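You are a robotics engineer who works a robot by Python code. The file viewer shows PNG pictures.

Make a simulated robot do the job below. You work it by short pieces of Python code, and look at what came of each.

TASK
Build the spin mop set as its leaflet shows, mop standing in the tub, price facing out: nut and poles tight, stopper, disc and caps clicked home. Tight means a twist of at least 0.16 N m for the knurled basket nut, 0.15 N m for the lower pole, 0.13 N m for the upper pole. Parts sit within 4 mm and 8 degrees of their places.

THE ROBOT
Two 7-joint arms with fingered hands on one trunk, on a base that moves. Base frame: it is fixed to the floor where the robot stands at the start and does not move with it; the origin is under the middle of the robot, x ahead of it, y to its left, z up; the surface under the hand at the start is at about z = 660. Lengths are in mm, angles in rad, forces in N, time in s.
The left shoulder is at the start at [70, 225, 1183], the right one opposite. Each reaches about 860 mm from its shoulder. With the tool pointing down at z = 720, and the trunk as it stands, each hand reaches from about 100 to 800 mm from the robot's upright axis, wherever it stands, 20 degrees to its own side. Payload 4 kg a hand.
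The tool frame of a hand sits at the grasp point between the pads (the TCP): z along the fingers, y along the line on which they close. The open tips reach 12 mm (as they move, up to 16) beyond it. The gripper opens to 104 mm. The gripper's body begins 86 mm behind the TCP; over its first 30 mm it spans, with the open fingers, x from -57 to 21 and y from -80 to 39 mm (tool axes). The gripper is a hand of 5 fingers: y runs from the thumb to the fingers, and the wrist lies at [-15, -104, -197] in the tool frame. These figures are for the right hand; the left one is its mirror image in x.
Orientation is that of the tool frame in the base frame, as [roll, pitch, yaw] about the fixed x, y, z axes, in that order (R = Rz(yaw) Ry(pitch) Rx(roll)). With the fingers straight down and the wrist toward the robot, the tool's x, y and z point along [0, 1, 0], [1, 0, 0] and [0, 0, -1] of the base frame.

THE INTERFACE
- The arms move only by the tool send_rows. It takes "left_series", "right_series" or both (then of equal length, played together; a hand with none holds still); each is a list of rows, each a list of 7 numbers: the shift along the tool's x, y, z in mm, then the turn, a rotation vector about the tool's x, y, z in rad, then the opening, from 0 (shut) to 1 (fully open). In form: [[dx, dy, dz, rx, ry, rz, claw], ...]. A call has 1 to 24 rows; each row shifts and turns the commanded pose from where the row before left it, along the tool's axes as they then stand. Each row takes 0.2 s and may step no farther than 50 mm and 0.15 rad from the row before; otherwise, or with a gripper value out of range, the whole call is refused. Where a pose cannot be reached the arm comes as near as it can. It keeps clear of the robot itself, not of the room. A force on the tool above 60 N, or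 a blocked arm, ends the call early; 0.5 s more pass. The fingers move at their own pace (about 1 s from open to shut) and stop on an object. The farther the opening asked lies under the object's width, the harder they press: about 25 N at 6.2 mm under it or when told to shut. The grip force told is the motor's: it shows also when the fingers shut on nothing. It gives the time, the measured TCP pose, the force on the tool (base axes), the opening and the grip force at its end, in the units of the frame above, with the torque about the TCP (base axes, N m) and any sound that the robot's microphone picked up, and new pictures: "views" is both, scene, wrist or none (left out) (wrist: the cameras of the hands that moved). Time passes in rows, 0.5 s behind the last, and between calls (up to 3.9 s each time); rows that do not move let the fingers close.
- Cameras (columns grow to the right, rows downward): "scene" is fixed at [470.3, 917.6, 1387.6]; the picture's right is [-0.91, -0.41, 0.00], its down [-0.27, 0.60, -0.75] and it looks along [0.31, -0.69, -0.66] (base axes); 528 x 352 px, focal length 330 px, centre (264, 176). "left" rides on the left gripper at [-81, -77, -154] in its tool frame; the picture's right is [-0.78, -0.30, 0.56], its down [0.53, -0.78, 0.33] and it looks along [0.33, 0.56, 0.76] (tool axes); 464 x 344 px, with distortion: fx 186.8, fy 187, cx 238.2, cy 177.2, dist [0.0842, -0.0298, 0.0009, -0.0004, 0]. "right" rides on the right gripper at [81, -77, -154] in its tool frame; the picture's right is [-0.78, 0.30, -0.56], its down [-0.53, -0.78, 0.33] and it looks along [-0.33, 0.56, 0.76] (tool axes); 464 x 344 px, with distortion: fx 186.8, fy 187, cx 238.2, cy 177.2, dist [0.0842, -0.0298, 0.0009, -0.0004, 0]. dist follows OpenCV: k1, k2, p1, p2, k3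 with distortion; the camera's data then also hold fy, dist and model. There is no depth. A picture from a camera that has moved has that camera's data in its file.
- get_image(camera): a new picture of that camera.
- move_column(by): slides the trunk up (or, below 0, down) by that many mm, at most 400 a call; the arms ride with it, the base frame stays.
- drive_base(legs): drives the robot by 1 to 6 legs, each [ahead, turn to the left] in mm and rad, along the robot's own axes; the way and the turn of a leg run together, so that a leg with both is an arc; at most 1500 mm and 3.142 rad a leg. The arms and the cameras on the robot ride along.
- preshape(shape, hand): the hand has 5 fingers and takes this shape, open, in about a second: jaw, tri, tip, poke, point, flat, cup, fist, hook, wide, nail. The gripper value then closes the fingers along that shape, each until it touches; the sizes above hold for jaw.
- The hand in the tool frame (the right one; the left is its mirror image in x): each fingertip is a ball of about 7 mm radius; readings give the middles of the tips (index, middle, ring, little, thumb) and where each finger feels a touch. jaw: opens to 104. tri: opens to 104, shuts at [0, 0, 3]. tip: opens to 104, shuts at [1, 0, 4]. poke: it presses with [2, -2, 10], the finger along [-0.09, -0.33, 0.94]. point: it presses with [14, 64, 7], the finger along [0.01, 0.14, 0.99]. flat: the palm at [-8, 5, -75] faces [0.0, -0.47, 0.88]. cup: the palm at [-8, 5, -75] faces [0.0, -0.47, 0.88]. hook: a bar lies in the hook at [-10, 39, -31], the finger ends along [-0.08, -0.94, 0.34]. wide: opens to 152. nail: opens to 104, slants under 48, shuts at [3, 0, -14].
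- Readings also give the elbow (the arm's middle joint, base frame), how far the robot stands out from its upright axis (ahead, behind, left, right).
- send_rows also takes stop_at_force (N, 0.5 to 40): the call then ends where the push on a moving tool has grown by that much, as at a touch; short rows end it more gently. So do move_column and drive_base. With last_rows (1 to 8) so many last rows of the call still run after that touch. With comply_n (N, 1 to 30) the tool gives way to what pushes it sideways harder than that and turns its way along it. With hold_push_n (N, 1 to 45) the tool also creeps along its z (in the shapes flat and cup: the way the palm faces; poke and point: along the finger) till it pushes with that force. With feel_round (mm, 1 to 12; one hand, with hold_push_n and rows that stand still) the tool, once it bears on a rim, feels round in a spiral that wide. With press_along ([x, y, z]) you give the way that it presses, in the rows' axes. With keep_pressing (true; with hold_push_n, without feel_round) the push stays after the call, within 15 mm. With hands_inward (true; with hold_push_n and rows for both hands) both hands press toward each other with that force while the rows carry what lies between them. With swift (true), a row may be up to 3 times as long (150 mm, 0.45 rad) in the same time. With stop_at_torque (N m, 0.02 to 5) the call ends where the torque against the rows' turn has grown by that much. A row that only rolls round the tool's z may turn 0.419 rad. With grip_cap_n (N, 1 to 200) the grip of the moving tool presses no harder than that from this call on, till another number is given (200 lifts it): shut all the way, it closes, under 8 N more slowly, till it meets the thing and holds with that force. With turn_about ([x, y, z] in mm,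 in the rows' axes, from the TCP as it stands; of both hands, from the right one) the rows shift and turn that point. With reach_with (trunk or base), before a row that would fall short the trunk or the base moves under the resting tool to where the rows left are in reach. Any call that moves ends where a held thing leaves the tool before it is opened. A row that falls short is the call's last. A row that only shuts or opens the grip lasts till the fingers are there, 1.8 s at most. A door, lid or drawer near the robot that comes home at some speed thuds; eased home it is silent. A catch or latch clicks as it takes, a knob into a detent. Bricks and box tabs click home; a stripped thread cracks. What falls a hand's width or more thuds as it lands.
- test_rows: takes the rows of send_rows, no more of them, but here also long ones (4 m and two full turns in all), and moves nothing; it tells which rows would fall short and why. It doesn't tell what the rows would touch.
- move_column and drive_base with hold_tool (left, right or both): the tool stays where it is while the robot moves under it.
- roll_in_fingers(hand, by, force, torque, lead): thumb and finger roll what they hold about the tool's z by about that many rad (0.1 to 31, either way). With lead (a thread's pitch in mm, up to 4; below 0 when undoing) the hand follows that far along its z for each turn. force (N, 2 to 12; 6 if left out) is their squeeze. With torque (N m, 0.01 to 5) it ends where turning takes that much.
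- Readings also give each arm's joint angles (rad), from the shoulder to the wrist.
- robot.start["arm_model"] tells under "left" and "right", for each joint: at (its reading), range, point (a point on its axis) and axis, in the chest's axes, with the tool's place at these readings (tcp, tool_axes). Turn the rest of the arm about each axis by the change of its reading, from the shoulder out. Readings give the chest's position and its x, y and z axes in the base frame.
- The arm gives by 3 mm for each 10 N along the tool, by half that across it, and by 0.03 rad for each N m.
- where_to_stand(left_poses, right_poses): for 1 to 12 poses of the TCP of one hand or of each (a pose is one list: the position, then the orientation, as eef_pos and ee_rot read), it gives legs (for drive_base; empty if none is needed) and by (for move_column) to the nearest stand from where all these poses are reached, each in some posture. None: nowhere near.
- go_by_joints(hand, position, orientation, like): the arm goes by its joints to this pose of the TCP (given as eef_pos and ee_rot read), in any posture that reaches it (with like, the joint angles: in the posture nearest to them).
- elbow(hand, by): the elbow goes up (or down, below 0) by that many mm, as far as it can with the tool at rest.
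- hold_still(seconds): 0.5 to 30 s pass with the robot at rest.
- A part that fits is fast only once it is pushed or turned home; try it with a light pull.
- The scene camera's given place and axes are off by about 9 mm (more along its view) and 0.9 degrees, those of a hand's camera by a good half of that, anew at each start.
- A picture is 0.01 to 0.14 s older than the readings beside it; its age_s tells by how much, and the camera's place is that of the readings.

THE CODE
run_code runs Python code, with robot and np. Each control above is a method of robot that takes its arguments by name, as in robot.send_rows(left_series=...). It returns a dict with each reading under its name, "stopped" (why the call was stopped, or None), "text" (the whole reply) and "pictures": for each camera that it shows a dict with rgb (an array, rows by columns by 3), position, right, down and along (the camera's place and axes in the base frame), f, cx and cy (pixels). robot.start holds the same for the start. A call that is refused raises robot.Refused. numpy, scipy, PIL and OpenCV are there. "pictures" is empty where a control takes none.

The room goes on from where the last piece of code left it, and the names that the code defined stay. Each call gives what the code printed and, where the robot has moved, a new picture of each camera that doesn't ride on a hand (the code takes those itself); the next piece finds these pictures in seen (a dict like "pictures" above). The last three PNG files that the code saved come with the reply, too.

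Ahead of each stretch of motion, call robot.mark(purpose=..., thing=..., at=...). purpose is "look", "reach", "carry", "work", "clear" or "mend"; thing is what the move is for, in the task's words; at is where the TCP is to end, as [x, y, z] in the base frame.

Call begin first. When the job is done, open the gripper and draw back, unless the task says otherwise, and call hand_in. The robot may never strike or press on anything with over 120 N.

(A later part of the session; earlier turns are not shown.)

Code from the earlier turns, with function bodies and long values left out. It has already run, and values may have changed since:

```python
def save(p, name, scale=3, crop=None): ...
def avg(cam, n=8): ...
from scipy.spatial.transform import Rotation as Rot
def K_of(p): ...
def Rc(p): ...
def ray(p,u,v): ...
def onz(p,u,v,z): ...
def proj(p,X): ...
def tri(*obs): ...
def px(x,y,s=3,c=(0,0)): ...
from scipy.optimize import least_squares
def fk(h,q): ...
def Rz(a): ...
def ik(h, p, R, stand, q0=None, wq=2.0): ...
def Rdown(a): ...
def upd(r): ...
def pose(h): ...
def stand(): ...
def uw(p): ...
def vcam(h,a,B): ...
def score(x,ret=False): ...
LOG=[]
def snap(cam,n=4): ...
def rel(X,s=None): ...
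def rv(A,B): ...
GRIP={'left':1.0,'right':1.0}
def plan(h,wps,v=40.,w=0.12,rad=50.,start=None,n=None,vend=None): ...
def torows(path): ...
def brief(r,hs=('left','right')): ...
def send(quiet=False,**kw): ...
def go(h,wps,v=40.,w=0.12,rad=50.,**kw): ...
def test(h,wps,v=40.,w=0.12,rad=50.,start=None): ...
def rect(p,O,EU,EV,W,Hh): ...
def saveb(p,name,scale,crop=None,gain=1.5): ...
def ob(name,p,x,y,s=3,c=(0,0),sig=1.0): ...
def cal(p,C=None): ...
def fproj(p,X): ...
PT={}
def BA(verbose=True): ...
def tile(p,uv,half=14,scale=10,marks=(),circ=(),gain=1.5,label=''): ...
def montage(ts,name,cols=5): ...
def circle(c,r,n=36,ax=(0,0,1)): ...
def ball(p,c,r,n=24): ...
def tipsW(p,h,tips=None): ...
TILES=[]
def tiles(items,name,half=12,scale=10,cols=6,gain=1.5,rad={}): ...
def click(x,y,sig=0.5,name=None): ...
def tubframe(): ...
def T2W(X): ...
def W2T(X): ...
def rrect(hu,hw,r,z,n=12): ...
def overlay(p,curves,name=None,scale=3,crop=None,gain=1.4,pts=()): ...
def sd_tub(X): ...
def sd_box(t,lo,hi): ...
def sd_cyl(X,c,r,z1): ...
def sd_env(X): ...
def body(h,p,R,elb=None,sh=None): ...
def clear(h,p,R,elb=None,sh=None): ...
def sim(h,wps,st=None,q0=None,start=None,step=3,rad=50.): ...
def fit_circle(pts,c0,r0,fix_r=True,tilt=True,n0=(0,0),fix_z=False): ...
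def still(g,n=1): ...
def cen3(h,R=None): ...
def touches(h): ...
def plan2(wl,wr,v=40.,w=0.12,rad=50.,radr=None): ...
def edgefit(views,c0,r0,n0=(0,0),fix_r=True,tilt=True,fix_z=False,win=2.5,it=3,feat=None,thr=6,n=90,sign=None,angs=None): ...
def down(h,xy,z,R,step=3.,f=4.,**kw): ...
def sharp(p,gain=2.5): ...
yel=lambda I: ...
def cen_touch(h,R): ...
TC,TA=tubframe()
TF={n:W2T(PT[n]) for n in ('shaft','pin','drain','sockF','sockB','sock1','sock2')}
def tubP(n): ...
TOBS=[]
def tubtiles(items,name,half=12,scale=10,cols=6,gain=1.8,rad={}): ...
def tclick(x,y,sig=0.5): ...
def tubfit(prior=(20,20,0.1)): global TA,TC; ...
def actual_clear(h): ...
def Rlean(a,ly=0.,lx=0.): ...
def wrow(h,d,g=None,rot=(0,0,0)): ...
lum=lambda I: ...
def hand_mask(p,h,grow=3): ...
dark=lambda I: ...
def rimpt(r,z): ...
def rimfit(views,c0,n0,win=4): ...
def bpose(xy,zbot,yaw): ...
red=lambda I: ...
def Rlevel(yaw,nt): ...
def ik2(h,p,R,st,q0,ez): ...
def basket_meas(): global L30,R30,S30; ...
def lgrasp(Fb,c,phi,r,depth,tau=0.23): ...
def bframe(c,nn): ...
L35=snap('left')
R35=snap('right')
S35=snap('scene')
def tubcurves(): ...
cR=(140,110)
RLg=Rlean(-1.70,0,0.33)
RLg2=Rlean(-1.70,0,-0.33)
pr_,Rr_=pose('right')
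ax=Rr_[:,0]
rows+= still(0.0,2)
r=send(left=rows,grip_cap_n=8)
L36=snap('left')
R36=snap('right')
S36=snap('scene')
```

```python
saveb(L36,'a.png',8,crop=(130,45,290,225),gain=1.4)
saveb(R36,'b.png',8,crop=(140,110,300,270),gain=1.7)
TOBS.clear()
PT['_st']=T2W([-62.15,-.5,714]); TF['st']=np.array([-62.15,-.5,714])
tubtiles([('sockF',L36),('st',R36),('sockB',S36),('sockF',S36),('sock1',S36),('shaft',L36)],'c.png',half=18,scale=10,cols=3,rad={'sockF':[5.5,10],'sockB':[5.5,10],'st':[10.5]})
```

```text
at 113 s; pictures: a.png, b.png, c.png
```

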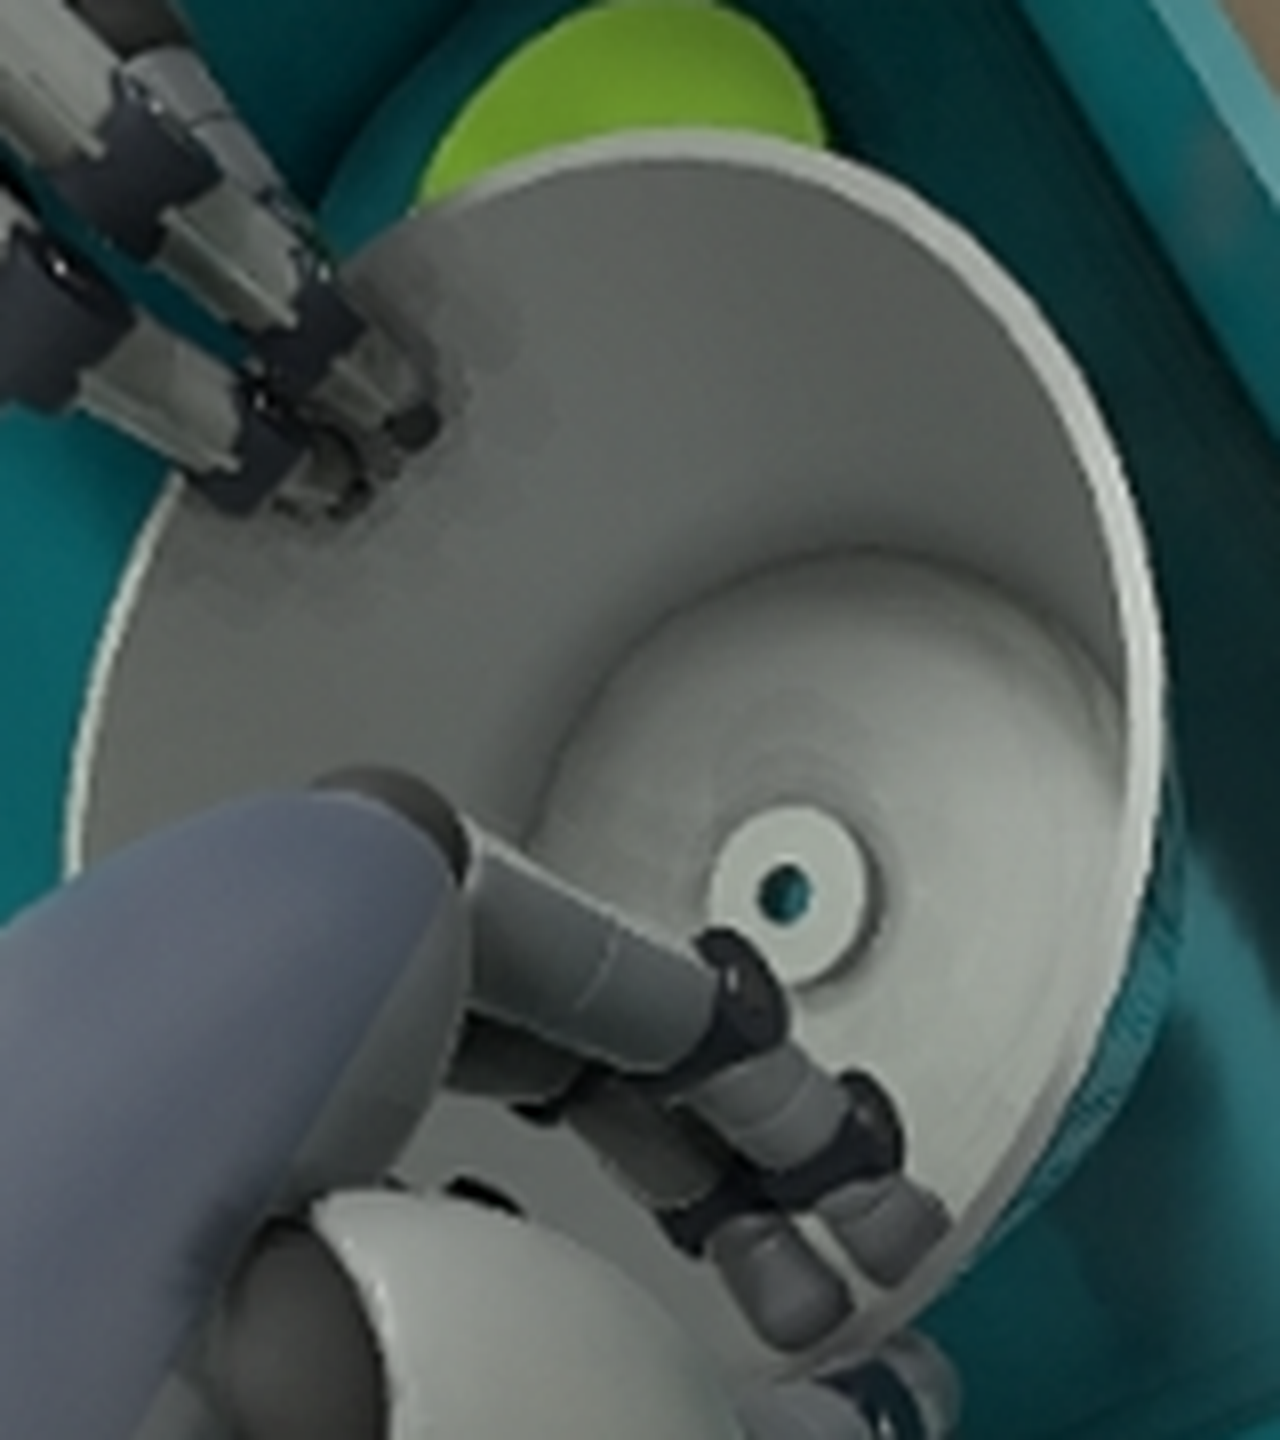

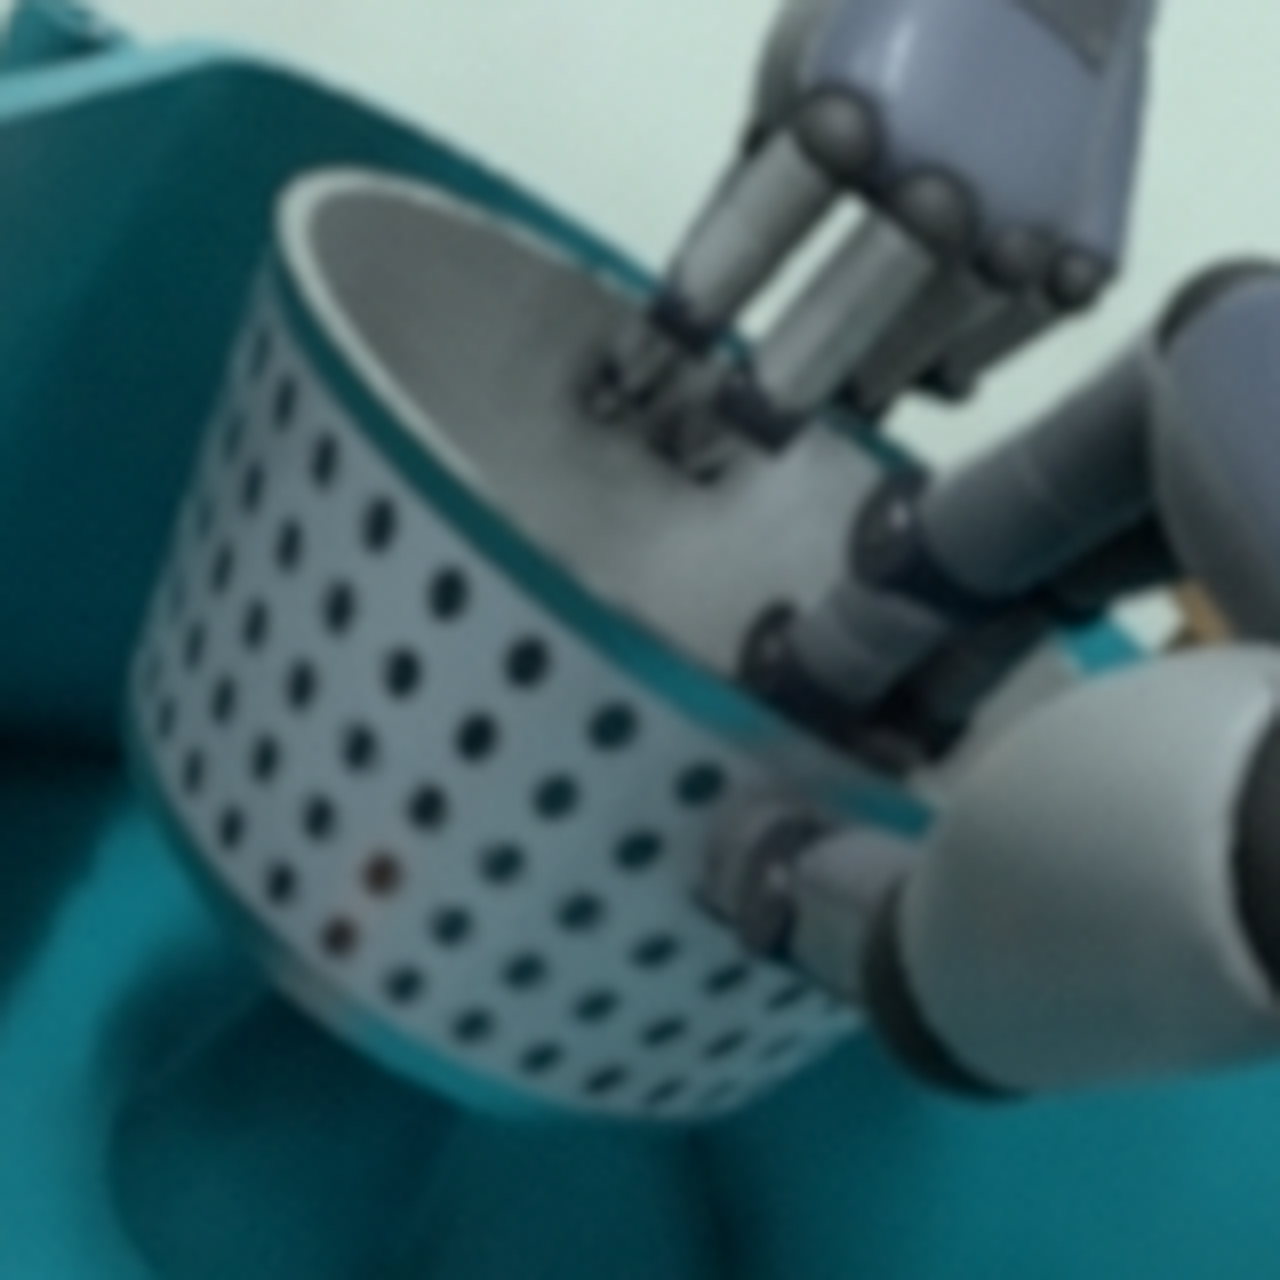

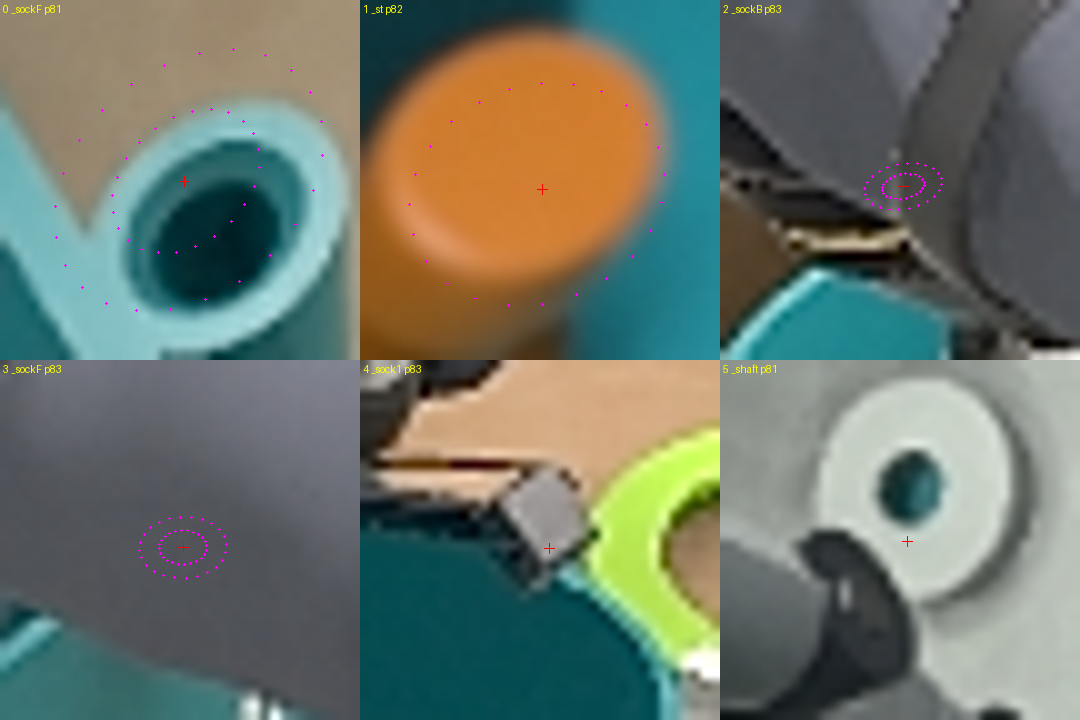

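```python
from scipy.ndimage import map_coordinates, gaussian_filter
def rr_local(hu,hw,r,z,ds=8.):
    o=[]
    for k,(su,sw) in enumerate([(1,1),(-1,1),(-1,-1),(1,-1)]):
        for t in np.linspace(0,np.pi/2,18)+k*np.pi/2: o.append([su*(hu-r)+r*np.cos(t),sw*(hw-r)+r*np.sin(t),z,np.cos(t),np.sin(t)])
    o=np.array(o+[o[0]]); ns=[1]*len(o)
    out=[]
    for i,(a,b) in enumerate(zip(o[:-1],o[1:])):
        n=1 if (i%18)!=17 else (9 if (i//18)%2==0 else 34)
        out.append(np.linspace(a,b,n,endpoint=False))
    return np.vstack(out)
TIN=[121.,228.,86.,849.5]
def tubedge(views,win=5,it=4,free=(),apply=True,show=None,extra=[]):
    global TC,TA
    x=np.array([TC[0],TC[1],TA,*TIN]); x00=x.copy(); idx=[0,1,2]+list(free)
    def pts(x,off=0):
        L=rr_local(*x[3:7]); P=L[:,:3].copy(); P[:,:2]+=off*L[:,3:5]; return np.array([x[0],x[1],0])+P@Rz(x[2]).T
    for k in range(it):
        obs=[]
        for p in views:
            q=cal(p); im=np.asarray(p['rgb'],float); X=pts(x); X2=pts(x,2.)
            cc=(X-q['position'])@Rc(q).T; ok=(cc[:,2]>20)&(np.hypot(cc[:,0],cc[:,1])<1.6*cc[:,2])
            uv=fproj(q,X); uv2=fproj(q,X2); t=np.roll(uv,-1,0)-np.roll(uv,1,0); t/=np.linalg.norm(t,axis=1)[:,None]+1e-9
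            nn=np.c_[-t[:,1],t[:,0]]; w=((uv2-uv)*nn).sum(1); nn*=np.sign(w)[:,None]; w=np.abs(w)*2
            s=np.arange(-win-1,win+1.01,0.25) if k<2 else np.arange(-3,3.01,0.25)
            for i in np.where(ok&(w>1.3))[0]:
                m=uv[i]+s[:,None]*nn[i]
                if m.min()<1 or m[:,0].max()>im.shape[1]-2 or m[:,1].max()>im.shape[0]-2: continue
                v=np.array([np.mean([map_coordinates(im[...,c],(m+d*t[i])[:,::-1].T,order=1) for d in (-1,0,1)],0) for c in range(3)]).T
                g=np.gradient(gaussian_filter(v[:,1]+v[:,2]-v[:,0]*0.3,1.5))*4
                j=g[4:-4].argmax()+4
                a,b=v[max(j-5,0)],v[min(j+5,len(s)-1)]
                if g[j]<18 or j in (4,len(s)-5) or not(a[1]>a[0]*1.25 and b[1]>b[0]*1.15 and a[2]>a[0]*1.25 and b[2]>b[0]*1.15): continue
                dj=0.5*(g[j-1]-g[j+1])/(g[j-1]-2*g[j]+g[j+1]+1e-9)
                obs.append((p['id'],i,uv[i]+(s[j]+dj*0.25)*nn[i],nn[i]))
        def f(y):
            xx=x.copy(); xx[idx]=y; X=pts(xx); U={p['id']:fproj(cal(p),X) for p in views}
            o=[(U[a][i]-m)@n for a,i,m,n in obs]
            for n_,p,u,v,s_ in extra: o+=list(3*(fproj(cal(p),np.array([xx[0],xx[1],0])+Rz(xx[2])@TF[n_])[0]-[u,v]))
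            return np.r_[o,(y-x00[idx])*np.array([.02,.02,4,.05,.05,.05,.05])[idx]]
        so=least_squares(f,x[idx],loss='soft_l1',f_scale=0.4,x_scale=np.array([1,1,.005,1,1,1,1])[idx]); x[idx]=so.x
    print('tubedge',x.round(4),'d',((x-x00)[:3]*[1,1,1000]).round(1),'n',len(obs),'med',np.median(np.abs(so.fun)).round(2),'shaft',(np.r_[x[:2],0]+Rz(x[2])@TF['shaft']).round(1))
    if apply: TC=np.array([x[0],x[1],0]); TA=x[2]
    if show: overlay(views[0],[pts(x),pts(x,4.)],show,3)
    return x
tubedge([L36],apply=False,show='a.png'); tubedge([L35],apply=False); tubedge([S36],apply=False,win=2); tubedge([S35],apply=False,win=2); tubedge([R35],apply=False); tubedge([L35,L36,S35,S36,R35,R36],apply=False,free=(3,4,5,6));
u,v=fproj(cal(L36),tubP('sockF'))[0]
TOBS.clear(); tclick(215,226); print(onz(cal(L36),*TOBS[0][2:4],850))
cL=(130,45)
pl=[px(x,y,8,cL) for x,y in [(680,127),(830,148),(950,210),(1050,320),(1120,460),(1160,620),(1165,750),(1150,880),(1100,1040),(1020,1185),(950,1280),(560,148),(440,200),(130,560),(85,700),(66,850)]]
pr=[px(x,y,8,cR) for x,y in [(275,215),(300,180),(350,168),(430,180),(520,222),(620,285),(295,285),(345,365),(420,455),(500,535),(600,615),(700,690)]]
for P in ([(L36,np.array(pl))],[(L36,np.array(pl)),(R36,np.array(pr))]):
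    c,n,r,e=fit_circle(P,[840,404,846],88.5,fix_r=True); print(c,n.round(3),r,e,'hub',c-74*n)
hu=px(785,893,8,cL)
for z in (768,772,776): print(onz(cal(L36),*hu,z))
```

```text
tubedge [826.28 301.2   -0.19 121.   228.    86.   849.5 ] d [1.  2.9 8.7] n 60 med 0.24 shaft [847.6 409.3 760.9]
tubedge [825.25 301.66  -0.2  121.   228.    86.   849.5 ] d [0.  3.3 0.8] n 61 med 0.07 shaft [847.4 409.6 760.9]
tubedge [826.05 301.87  -0.2  121.   228.    86.   849.5 ] d [0.8 3.6 6.3] n 42 med 0.07 shaft [847.6 409.9 760.9]
tubedge [825.52 300.71  -0.19 121.   228.    86.   849.5 ] d [ 0.3  2.4 10.1] n 21 med 0.11 shaft [846.6 408.9 760.9]
tubedge [824.15 298.29  -0.21 121.   228.    86.   849.5 ] d [-1.1 -0.  -2.4] n 29 med 0.04 shaft [846.6 406.2 760.9]
tubedge [826.18 303.53  -0.2  121.67 225.84  86.67 849.78] d [ 0.9  5.2 -0.1] n 224 med 0.18 shaft [848.4 411.5 760.9]
[716.53 437.42 850.  ]
[838.05 405.52 847.89] [-0.01 -0.04  1.  ] 88.5 0.4284975560810908 hub [838.43 408.29 773.94]
[837.18 404.96 847.89] [-0.02 -0.05  1.  ] 88.5 1.33585144428372 hub [838.59 408.77 774.  ]
[839.7  403.65 768.  ]
[838.5  405.64 772.  ]
[837.29 407.63 776.  ]
at 113 s; pictures: a.png
```

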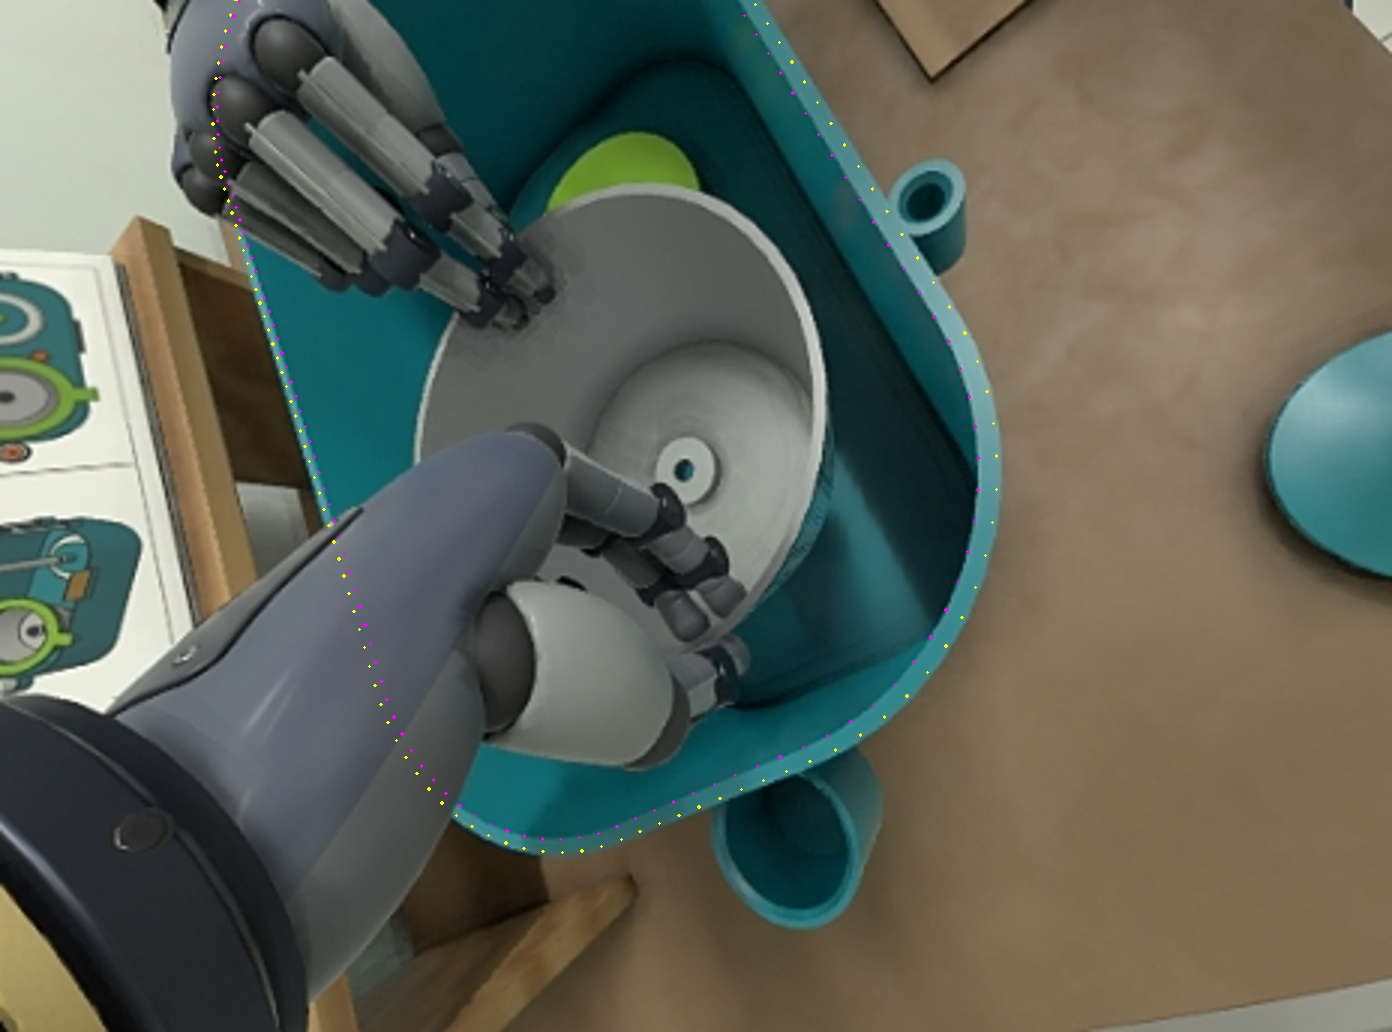

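```python
tubedge([L35,L36,S35,S36],extra=[TOBS[0]])
robot.mark(purpose='carry',thing='basket',at=[856,495,835])
def both(dl,dr,n,rl=(0,0,0),rr=(0,0,0),gl=None,gr=None,**kw):
    out={}
    for h,d,rt,g in (('left',dl,rl,gl),('right',dr,rr,gr)):
        p,R=pose(h); w=np.minimum(1,np.minimum((np.arange(n)+1)/1.5,(n-np.arange(n))/1.5)); w=np.cumsum(w)/w.sum()
        path=[(p,R,GRIP[h])]+[(p+np.array(d,float)*t,Rot.from_rotvec(np.array(rt,float)*t).as_matrix()@R,GRIP[h] if g is None else g) for t in w]
        out[h]=torows(path)
    return send(**out,**kw)
r=both([9.6,4.8,-2.6],[9.6,5.5,4.2],4)
L37=snap('left');R37=snap('right')
sh=tubP('shaft')
overlay(L37,[circle(sh,4,16)],'a.png',8,crop=(130,45,290,225),gain=1.3)
tubedge([L37],apply=False)
```

```text
tubedge [825.39 301.54  -0.2  121.   228.    86.   849.5 ] d [0.2 3.2 1.3] n 180 med 0.2 shaft [847.5 409.5 760.9]
t=113.9 stopped=None
 left p=[855.5 494.5 834.6] yaw=-1.694 z=[0.04, 0.314, -0.948] F=[-0.5, -3.6, 0.5] T=[-0.1, 0.02, 0.0] gap=10.0 gf=8.0 elbow=[568.4, 565.4, 1035.6] q=[1.04, 0.44, -0.96, 1.13, 1.31, -1.64, -1.5]
 right p=[838.7 328.  837.2] yaw=1.363 z=[0.09, 0.639, -0.764] F=[0.8, 3.2, -1.6] T=[-0.09, 0.01, 0.02] gap=0.1 gf=8.9 elbow=[715.4, -170.8, 954.1] q=[0.62, 0.58, -1.12, 1.69, -1.67, 0.2, 2.49]
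 left_touch: [[-8.0, 6.7, 6.1], [6.3, 9.0, 10.1], -, -, [-1.1, -4.2, -7.6]] | right_touch: [[8.3, 2.5, -1.2], [-9.3, 1.9, 2.6], -, -, [0.1, -2.8, 4.8]] | left joints allow a turn about the tool's z of: [1.745, -3.665] | right joints allow a turn about the tool's z of: [0.0, 0.0]
tubedge [826.12 301.55  -0.2  121.   228.    86.   849.5 ] d [0.7 0.  6.5] n 57 med 0.23 shaft [847.5 409.6 760.9]
at 114 s; pictures: scene, a.png
```

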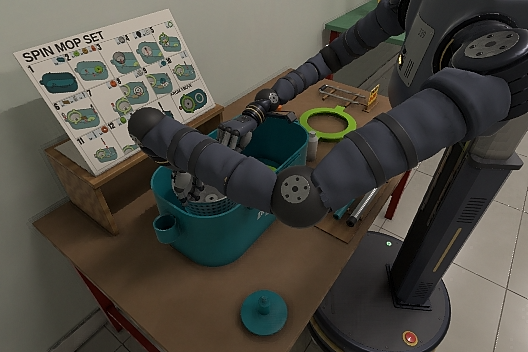

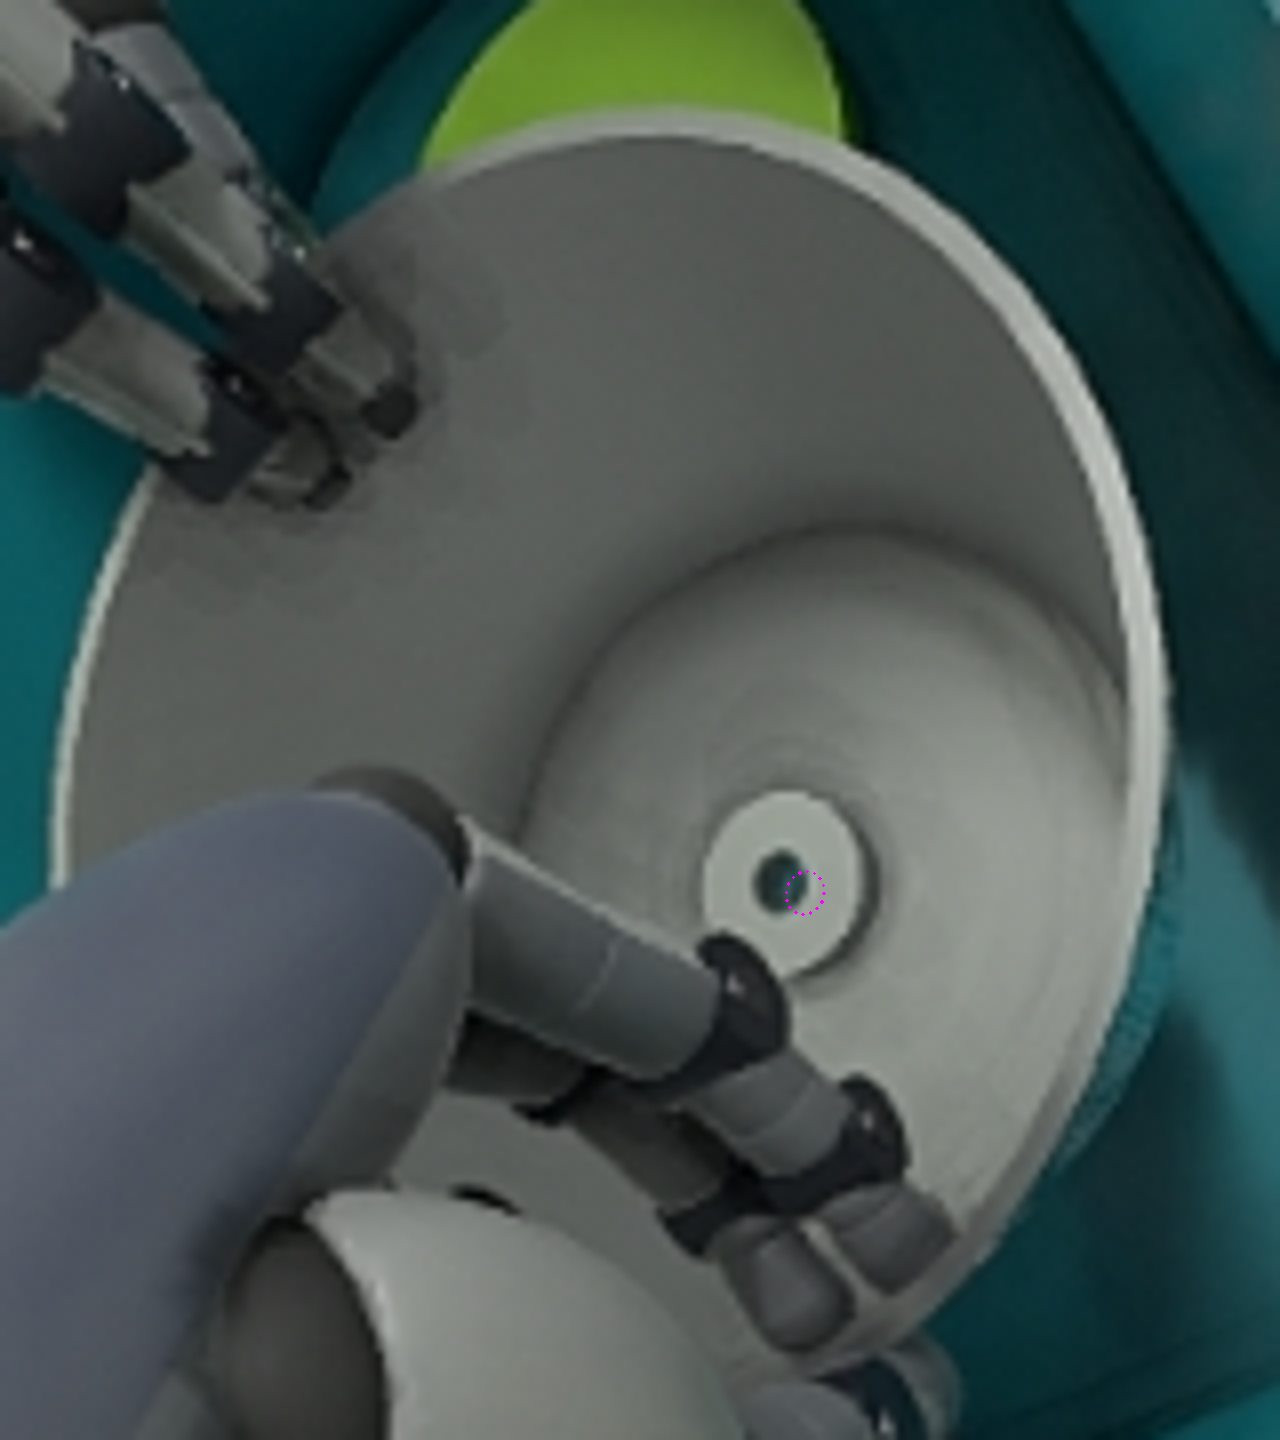

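```python
pl=[px(x,y,8,cL) for x,y in [(670,104),(850,143),(960,210),(1055,320),(1128,460),(1166,620),(1170,750),(1155,880),(1103,1040),(1020,1190),(950,1283),(540,123),(420,175),(115,545),(72,690),(52,850)]]
c,n,r_,e=fit_circle([(L37,np.array(pl))],[847,409,848],88.5,fix_r=True); print(c,n.round(3),r_,e,'hub',c-74*n)
hu=px(781,881,8,cL)
for z in (772,774,776): print(onz(cal(L37),*hu,z))
overlay(R37,[circle(c,88.5,60,n),circle(c-85*n,68,60,n)],'b.png',8,crop=(140,110,300,270),gain=1.7)
t,o=tile(L37,hu,8,40,gain=1.6); t.save('a.png')
```

```text
[846.82 409.94 845.15] [0.   0.01 1.  ] 88.5 0.32136814471092723 hub [846.64 409.34 771.15]
[846.5  409.88 772.  ]
[845.9 410.9 774. ]
[845.3  411.92 776.  ]
at 114 s; pictures: b.png, a.png
```

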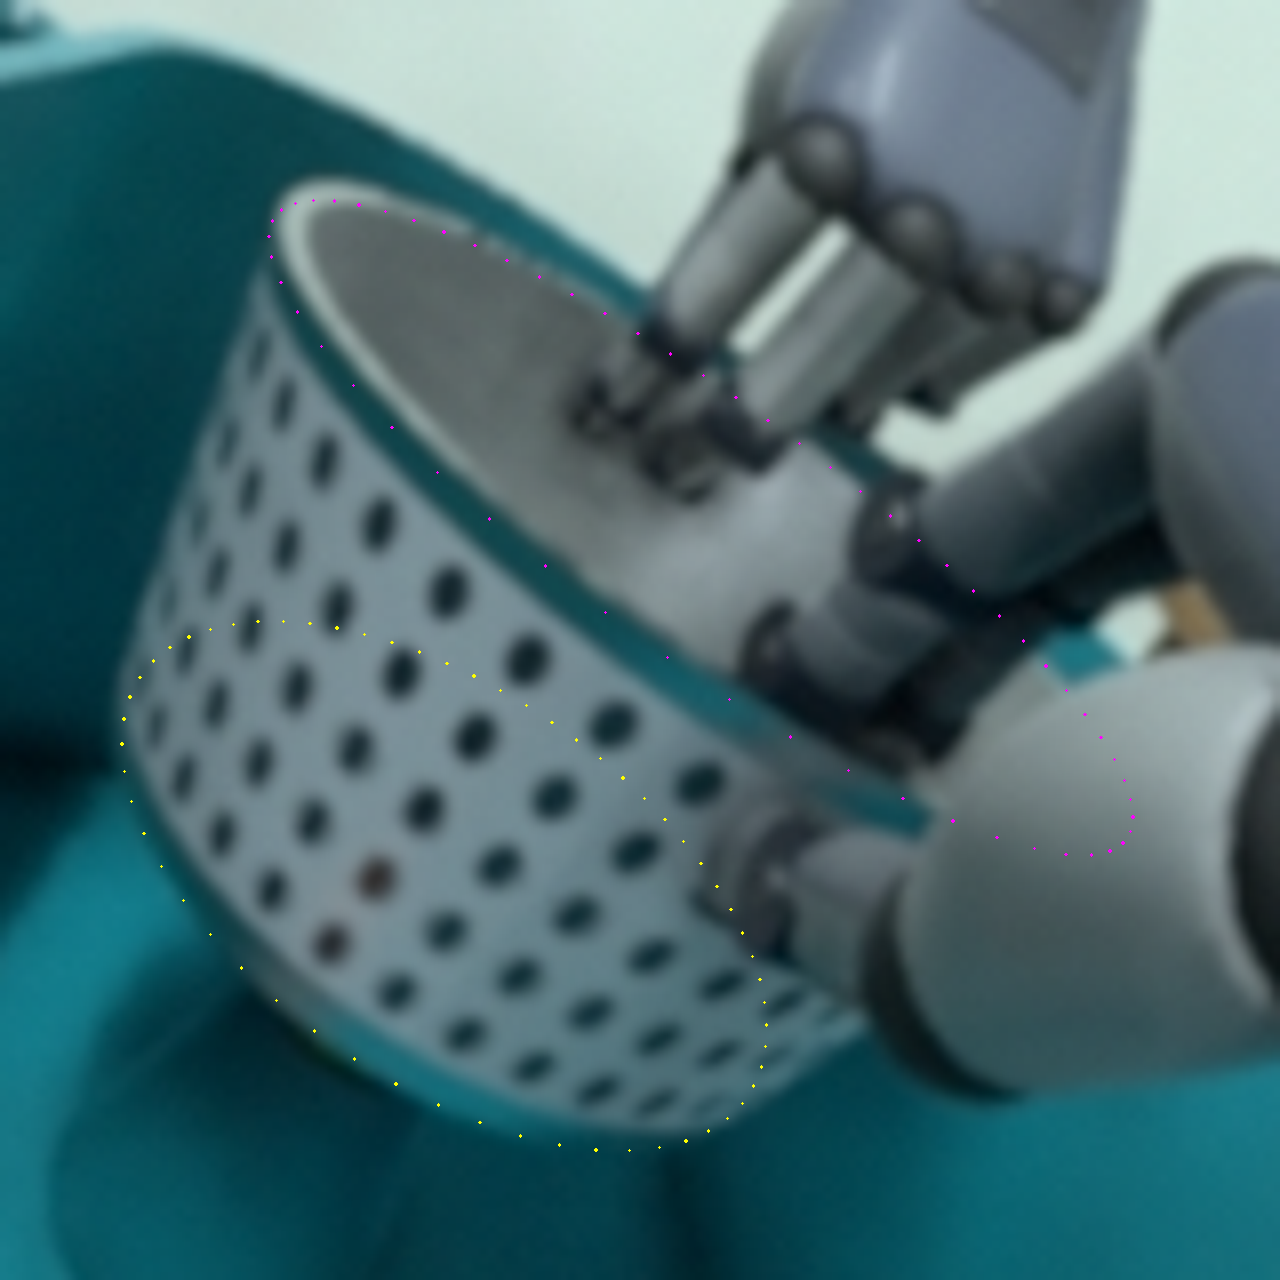

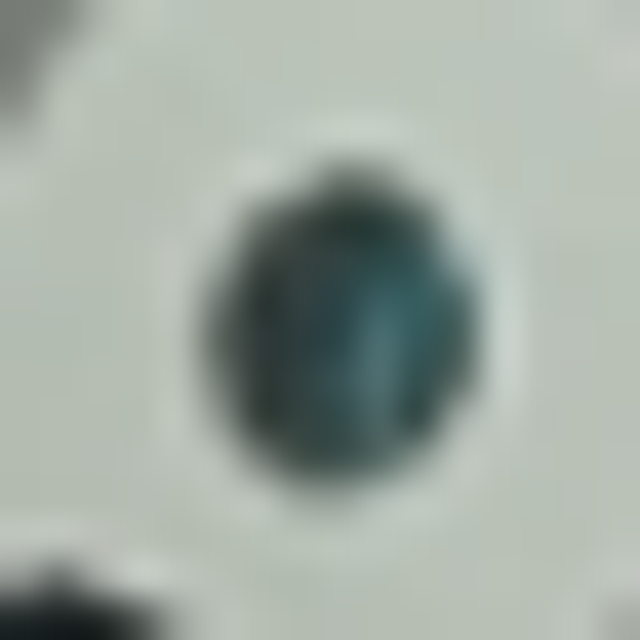

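```python
robot.mark(purpose='carry',thing='basket',at=[856,494,820])
rl=[wrow('left',[0.9,-0.5,-1])]+[wrow('left',[0,0,-2.6])]*5
rr=[wrow('right',[0.9,0.2,-1])]+[wrow('right',[0,0,-2.6])]*5
r=send(left=rl,right=rr,stop_at_force=3)
L38=snap('left')
overlay(L38,[circle(sh,4,16)],'a.png',8,crop=(130,45,290,225),gain=1.3)
tubedge([L38],apply=False); print(actual_clear('right'))
```

```text
t=115.6 stopped=None
 left p=[857.7 494.2 820. ] yaw=-1.695 z=[0.044, 0.316, -0.948] F=[0.6, -3.1, 0.4] T=[-0.12, 0.02, -0.02] gap=9.9 gf=8.2 elbow=[568.9, 564.8, 1033.0] q=[1.02, 0.43, -0.96, 1.09, 1.29, -1.61, -1.52]
 right p=[842.2 328.3 822.4] yaw=1.363 z=[0.09, 0.639, -0.764] F=[-0.1, 1.4, -1.4] T=[-0.02, -0.01, 0.01] gap=0.1 gf=9.4 elbow=[708.4, -164.0, 945.7] q=[0.59, 0.56, -1.1, 1.64, -1.53, 0.2, 2.32]
 left_touch: [[-8.5, 6.0, 6.3], [4.2, 7.5, 10.1], -, -, [-0.4, -5.1, -8.3]] | right_touch: [[7.6, 3.1, -2.0], [-9.2, 1.8, 2.7], -, -, [0.6, -3.0, 6.3]] | left joints allow a turn about the tool's z of: [1.571, -3.84] | right joints allow a turn about the tool's z of: [0.0, 0.0]
tubedge [825.85 301.22  -0.2  121.   228.    86.   849.5 ] d [ 0.5 -0.3  1.3] n 55 med 0.15 shaft [847.8 409.2 760.9]
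[(19, 'fore', 'tub'), (117, 'fore', 'bottle')]
at 116 s; pictures: scene, a.png
```

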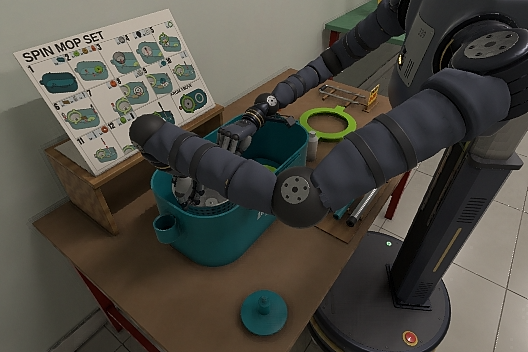

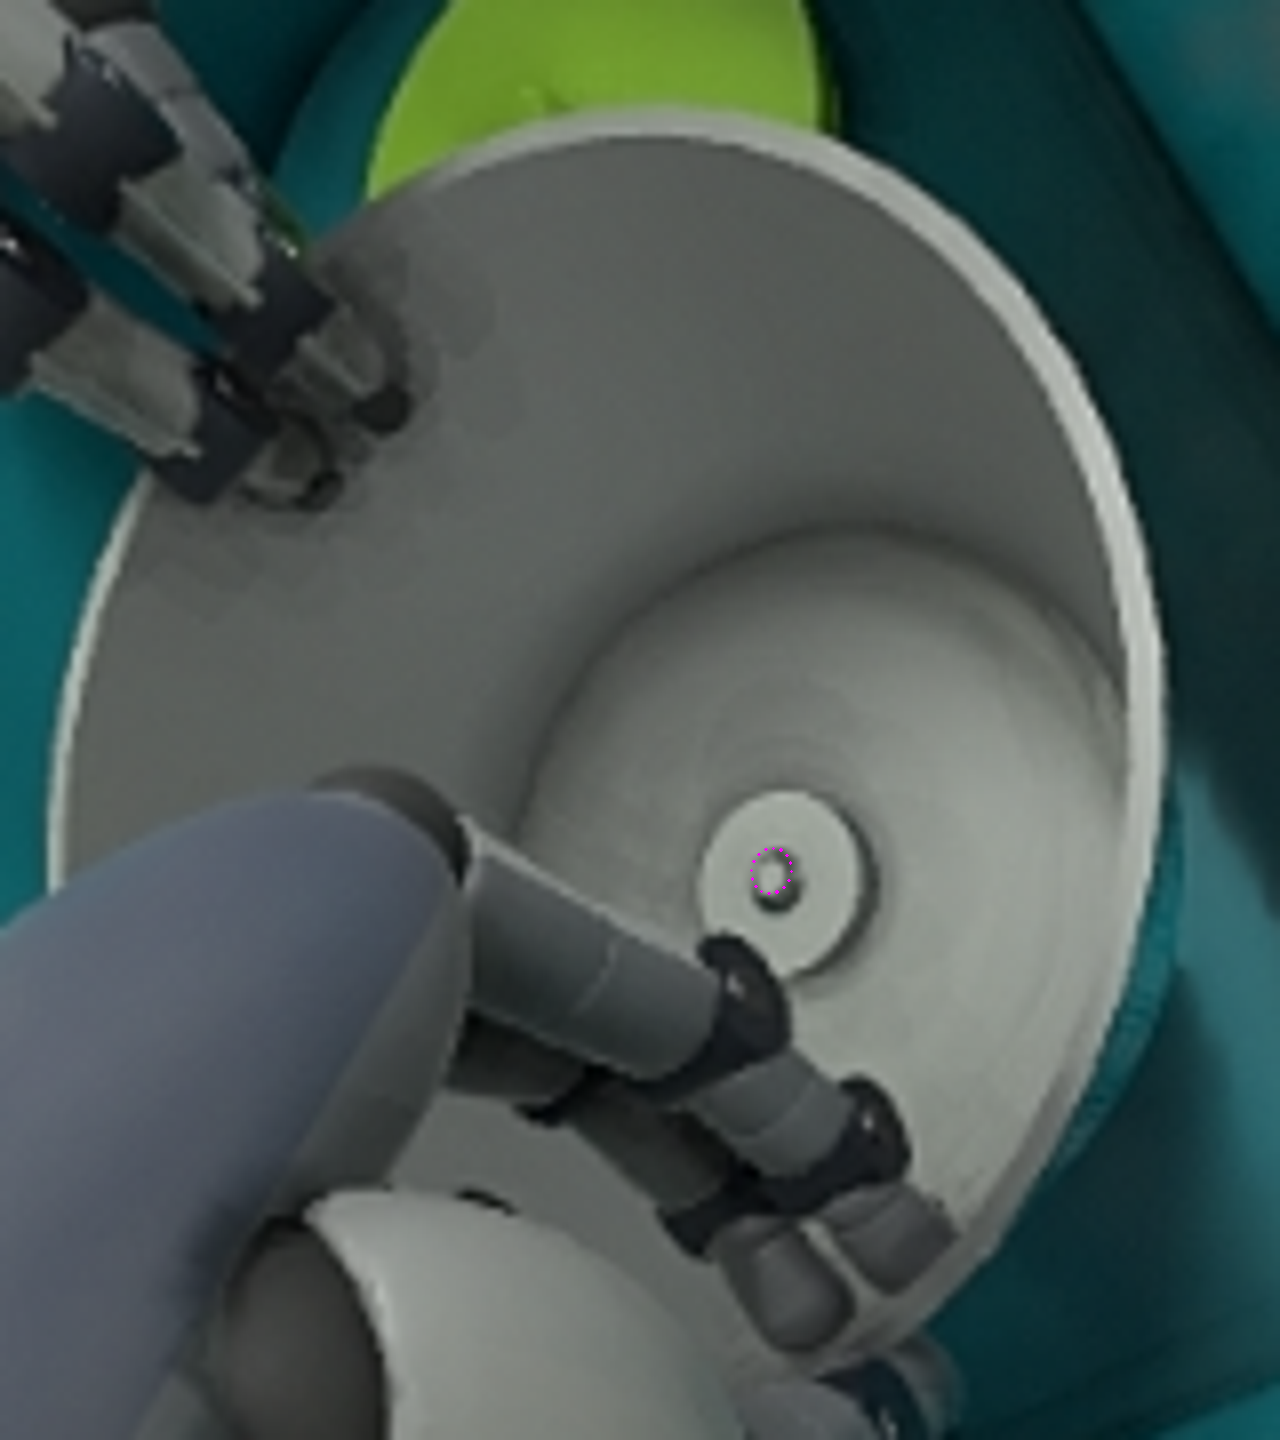

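```python
robot.mark(purpose='carry',thing='basket',at=[857,494,804])
ax=pose('right')[1][:,0]
r=both([0,-0.5,-18],[0,0,-18],8,rr=ax*0.06,stop_at_force=3)
L39=snap('left')
overlay(L39,[circle(sh,4,16)],'a.png',4,gain=1.3,crop=(100,20,400,344))
print(actual_clear('right'))
```

```text
t=118.2 stopped=stopped in row 8 (left hand): the force on the tool changed by as much as was asked; the commanded pose now lies on the row's line, as far along as the tool got
 left p=[856.7 494.4 803.4] yaw=-1.694 z=[0.043, 0.312, -0.949] F=[0.2, -1.0, 1.0] T=[-0.1, 0.04, 0.01] gap=9.8 gf=8.3 elbow=[565.3, 558.3, 1025.8] q=[1.0, 0.42, -0.96, 1.07, 1.28, -1.59, -1.54]
 right p=[840.7 328.  806.8] yaw=1.365 z=[0.074, 0.593, -0.802] F=[-0.2, 0.9, -1.4] T=[-0.06, 0.01, -0.03] gap=0.1 gf=9.1 elbow=[717.5, -162.2, 949.4] q=[0.63, 0.56, -1.16, 1.62, -1.66, 0.21, 2.47]
 left_touch: [[-8.0, 4.8, 5.4], [5.5, 7.8, 10.0], -, -, [-1.0, -6.2, -7.9]] | right_touch: [[8.4, 1.9, 0.5], [-9.9, 1.9, 2.8], -, -, [0.3, -1.7, 5.4]] | left joints allow a turn about the tool's z of: [1.571, -4.014] | right joints allow a turn about the tool's z of: [0.0, 0.0] | stopped in row 8 (left hand): the force on the tool changed by as much as was asked; the commanded pose now lies on the row's line, as far along as the tool got
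[(18, 'fore', 'tub'), (118, 'fore', 'bottle')]
at 118 s; pictures: scene, a.png
```

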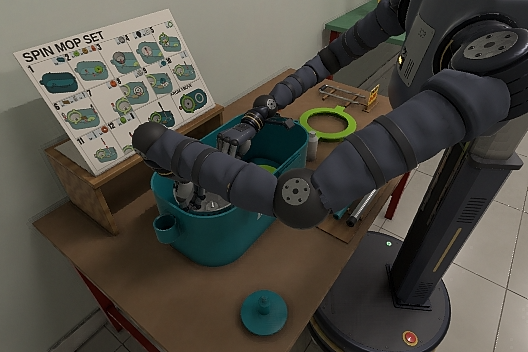

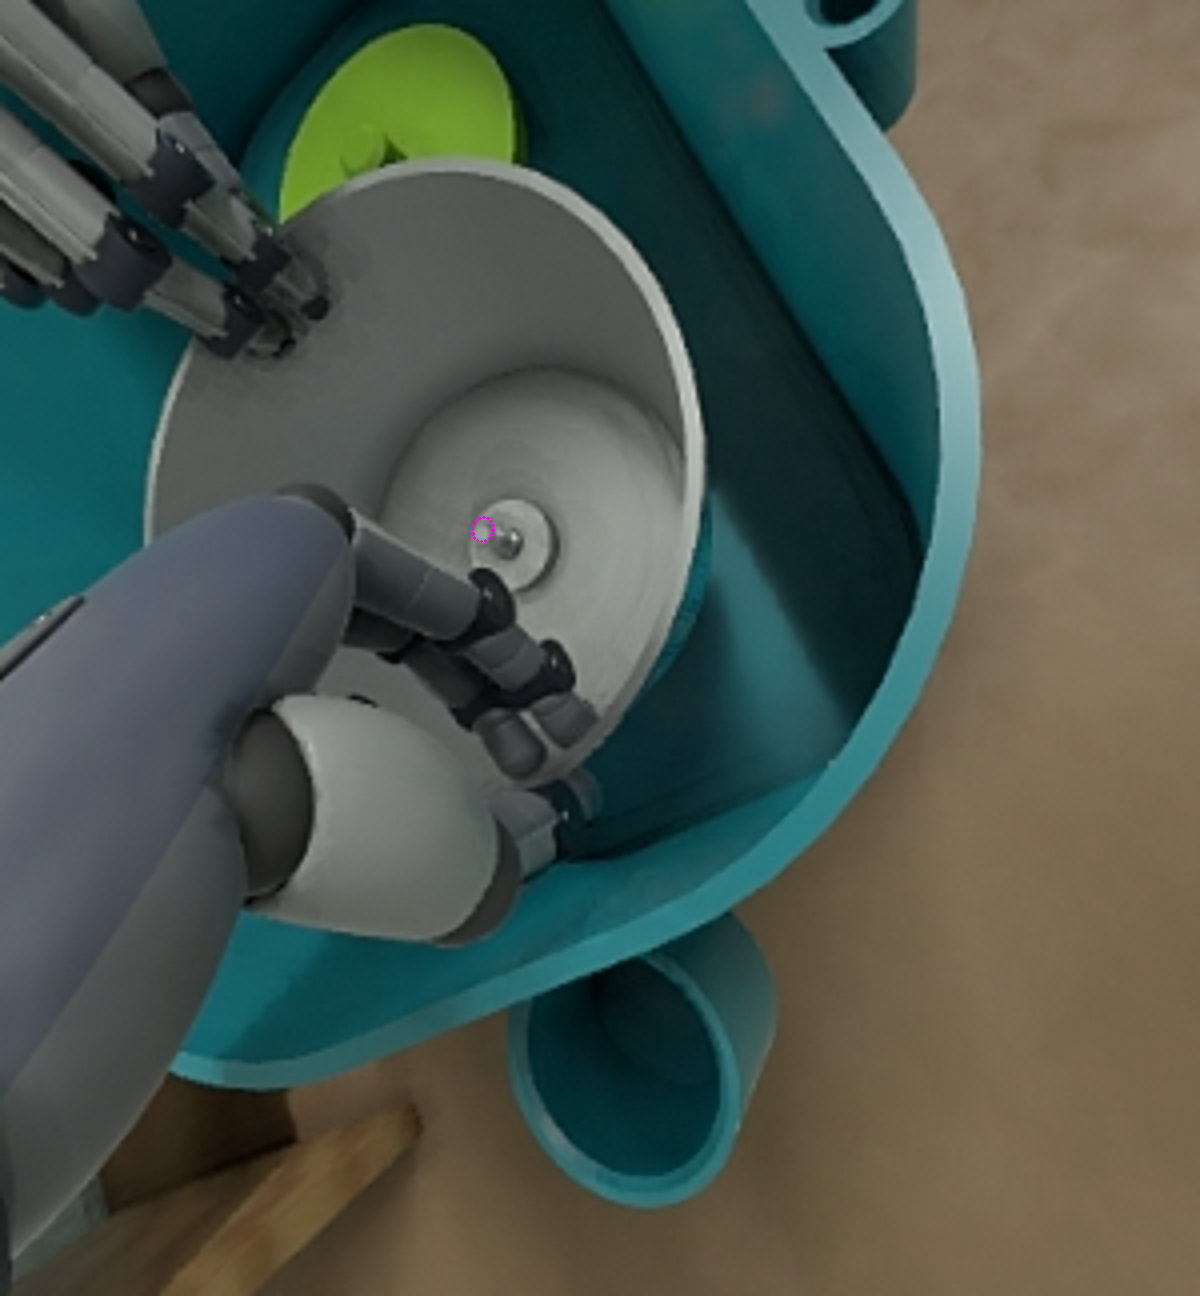

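```python
print({k:np.round(v,1) for k,v in PT.items() if not k.startswith('_')})
def best_views(X,k=6,maxang=1.3):
    o=[]
    for p in LOG:
        q=cal(p); cc=(np.array(X,float)-q['position'])@Rc(q).T
        if cc[2]<30 or np.hypot(cc[0],cc[1])>maxang*cc[2]: continue
        uv=fproj(q,np.array(X,float))[0]; H,W=np.asarray(p['rgb']).shape[:2]
        if 8<uv[0]<W-8 and 8<uv[1]<H-8: o.append((round(np.linalg.norm(cc)/(330 if p['cam']=='scene' else 187),2),p['id'],p['cam']))
    return sorted(o)[:k]
def multi(X,ids,name,half=20,scale=6,cols=5,gain=1.5,circ=()):
    ts=[]; TILES.clear()
    for i in ids:
        p=LOG[i]; q=cal(p); uv=fproj(q,np.array(X,float))[0]
        t,o=tile(p,uv,half,scale,[uv],[fproj(q,c) for c in circ],gain,'%d p%d %s'%(len(ts),i,p['cam'])); ts.append(t); TILES.append(('x',p,o,scale,2*half*scale,cols))
    montage(ts,name,cols)
v=best_views([505,-110,675],15); print(v)
multi([505,-110,675],[a[1] for a in v],'a.png',half=30,scale=5)
```

```text
{'leafTL': array([1227. ,  505.7, 1125.3]), 'leafBL': array([1080.9,  536.2,  866.4]), 'leafBR': array([993.7, 125.9, 866.1]), 'leafTR': array([1138.1,   95.2, 1127.7]), 'collar': array([628.6,   2. , 675.4]), 'bottle': array([705.7,  -1. , 769.3]), 'gknob': array([585.4, 417.8, 692.7]), 'washer': array([513.4, -62.6, 677.5]), 'shaft': array([844.6, 408.8, 760.9]), 'bFL': array([611.5, 288. , 663.1]), 'bNL': array([489.7, 315.1, 666.6]), 'bNR': array([408.2, -76.2, 664.9]), 'sockF': array([712.7, 435. , 850. ]), 'sockB': array([975.4, 382.3, 849.7]), 'pin': array([800.8, 192.8, 688.5]), 'ocap': array([ 940.1, -265.4,  684.8]), 'stopper': array([ 900.9, -320.9,  707.1]), 'tstud': array([614.8, 586.6, 732.2]), 'sock1': array([741. ,  72.2, 844.9]), 'sock2': array([808.8,  58.1, 845.9]), 'brass': array([1074.5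,   -1.2,  672.6]), 'drain': array([761.7, 312.7, 677. ]), 'bhole': array([1046.5, -146. ,  671.8])}
[(np.float64(2.47), 2, 'right'), (np.float64(2.93), 17, 'left'), (np.float64(2.93), 22, 'left'), (np.float64(3.78), 0, 'scene'), (np.float64(3.78), 3, 'scene'), (np.float64(3.78), 6, 'scene'), (np.float64(3.78), 10, 'scene'), (np.float64(3.78), 12, 'scene'), (np.float64(3.78), 14, 'scene'), (np.float64(3.78), 19, 'scene'), (np.float64(3.78), 24, 'scene'), (np.float64(3.78), 27, 'scene'), (np.float64(3.78), 32, 'scene'), (np.float64(3.78), 37, 'scene'), (np.float64(3.78), 40, 'scene')]
at 118 s; pictures: a.png
```

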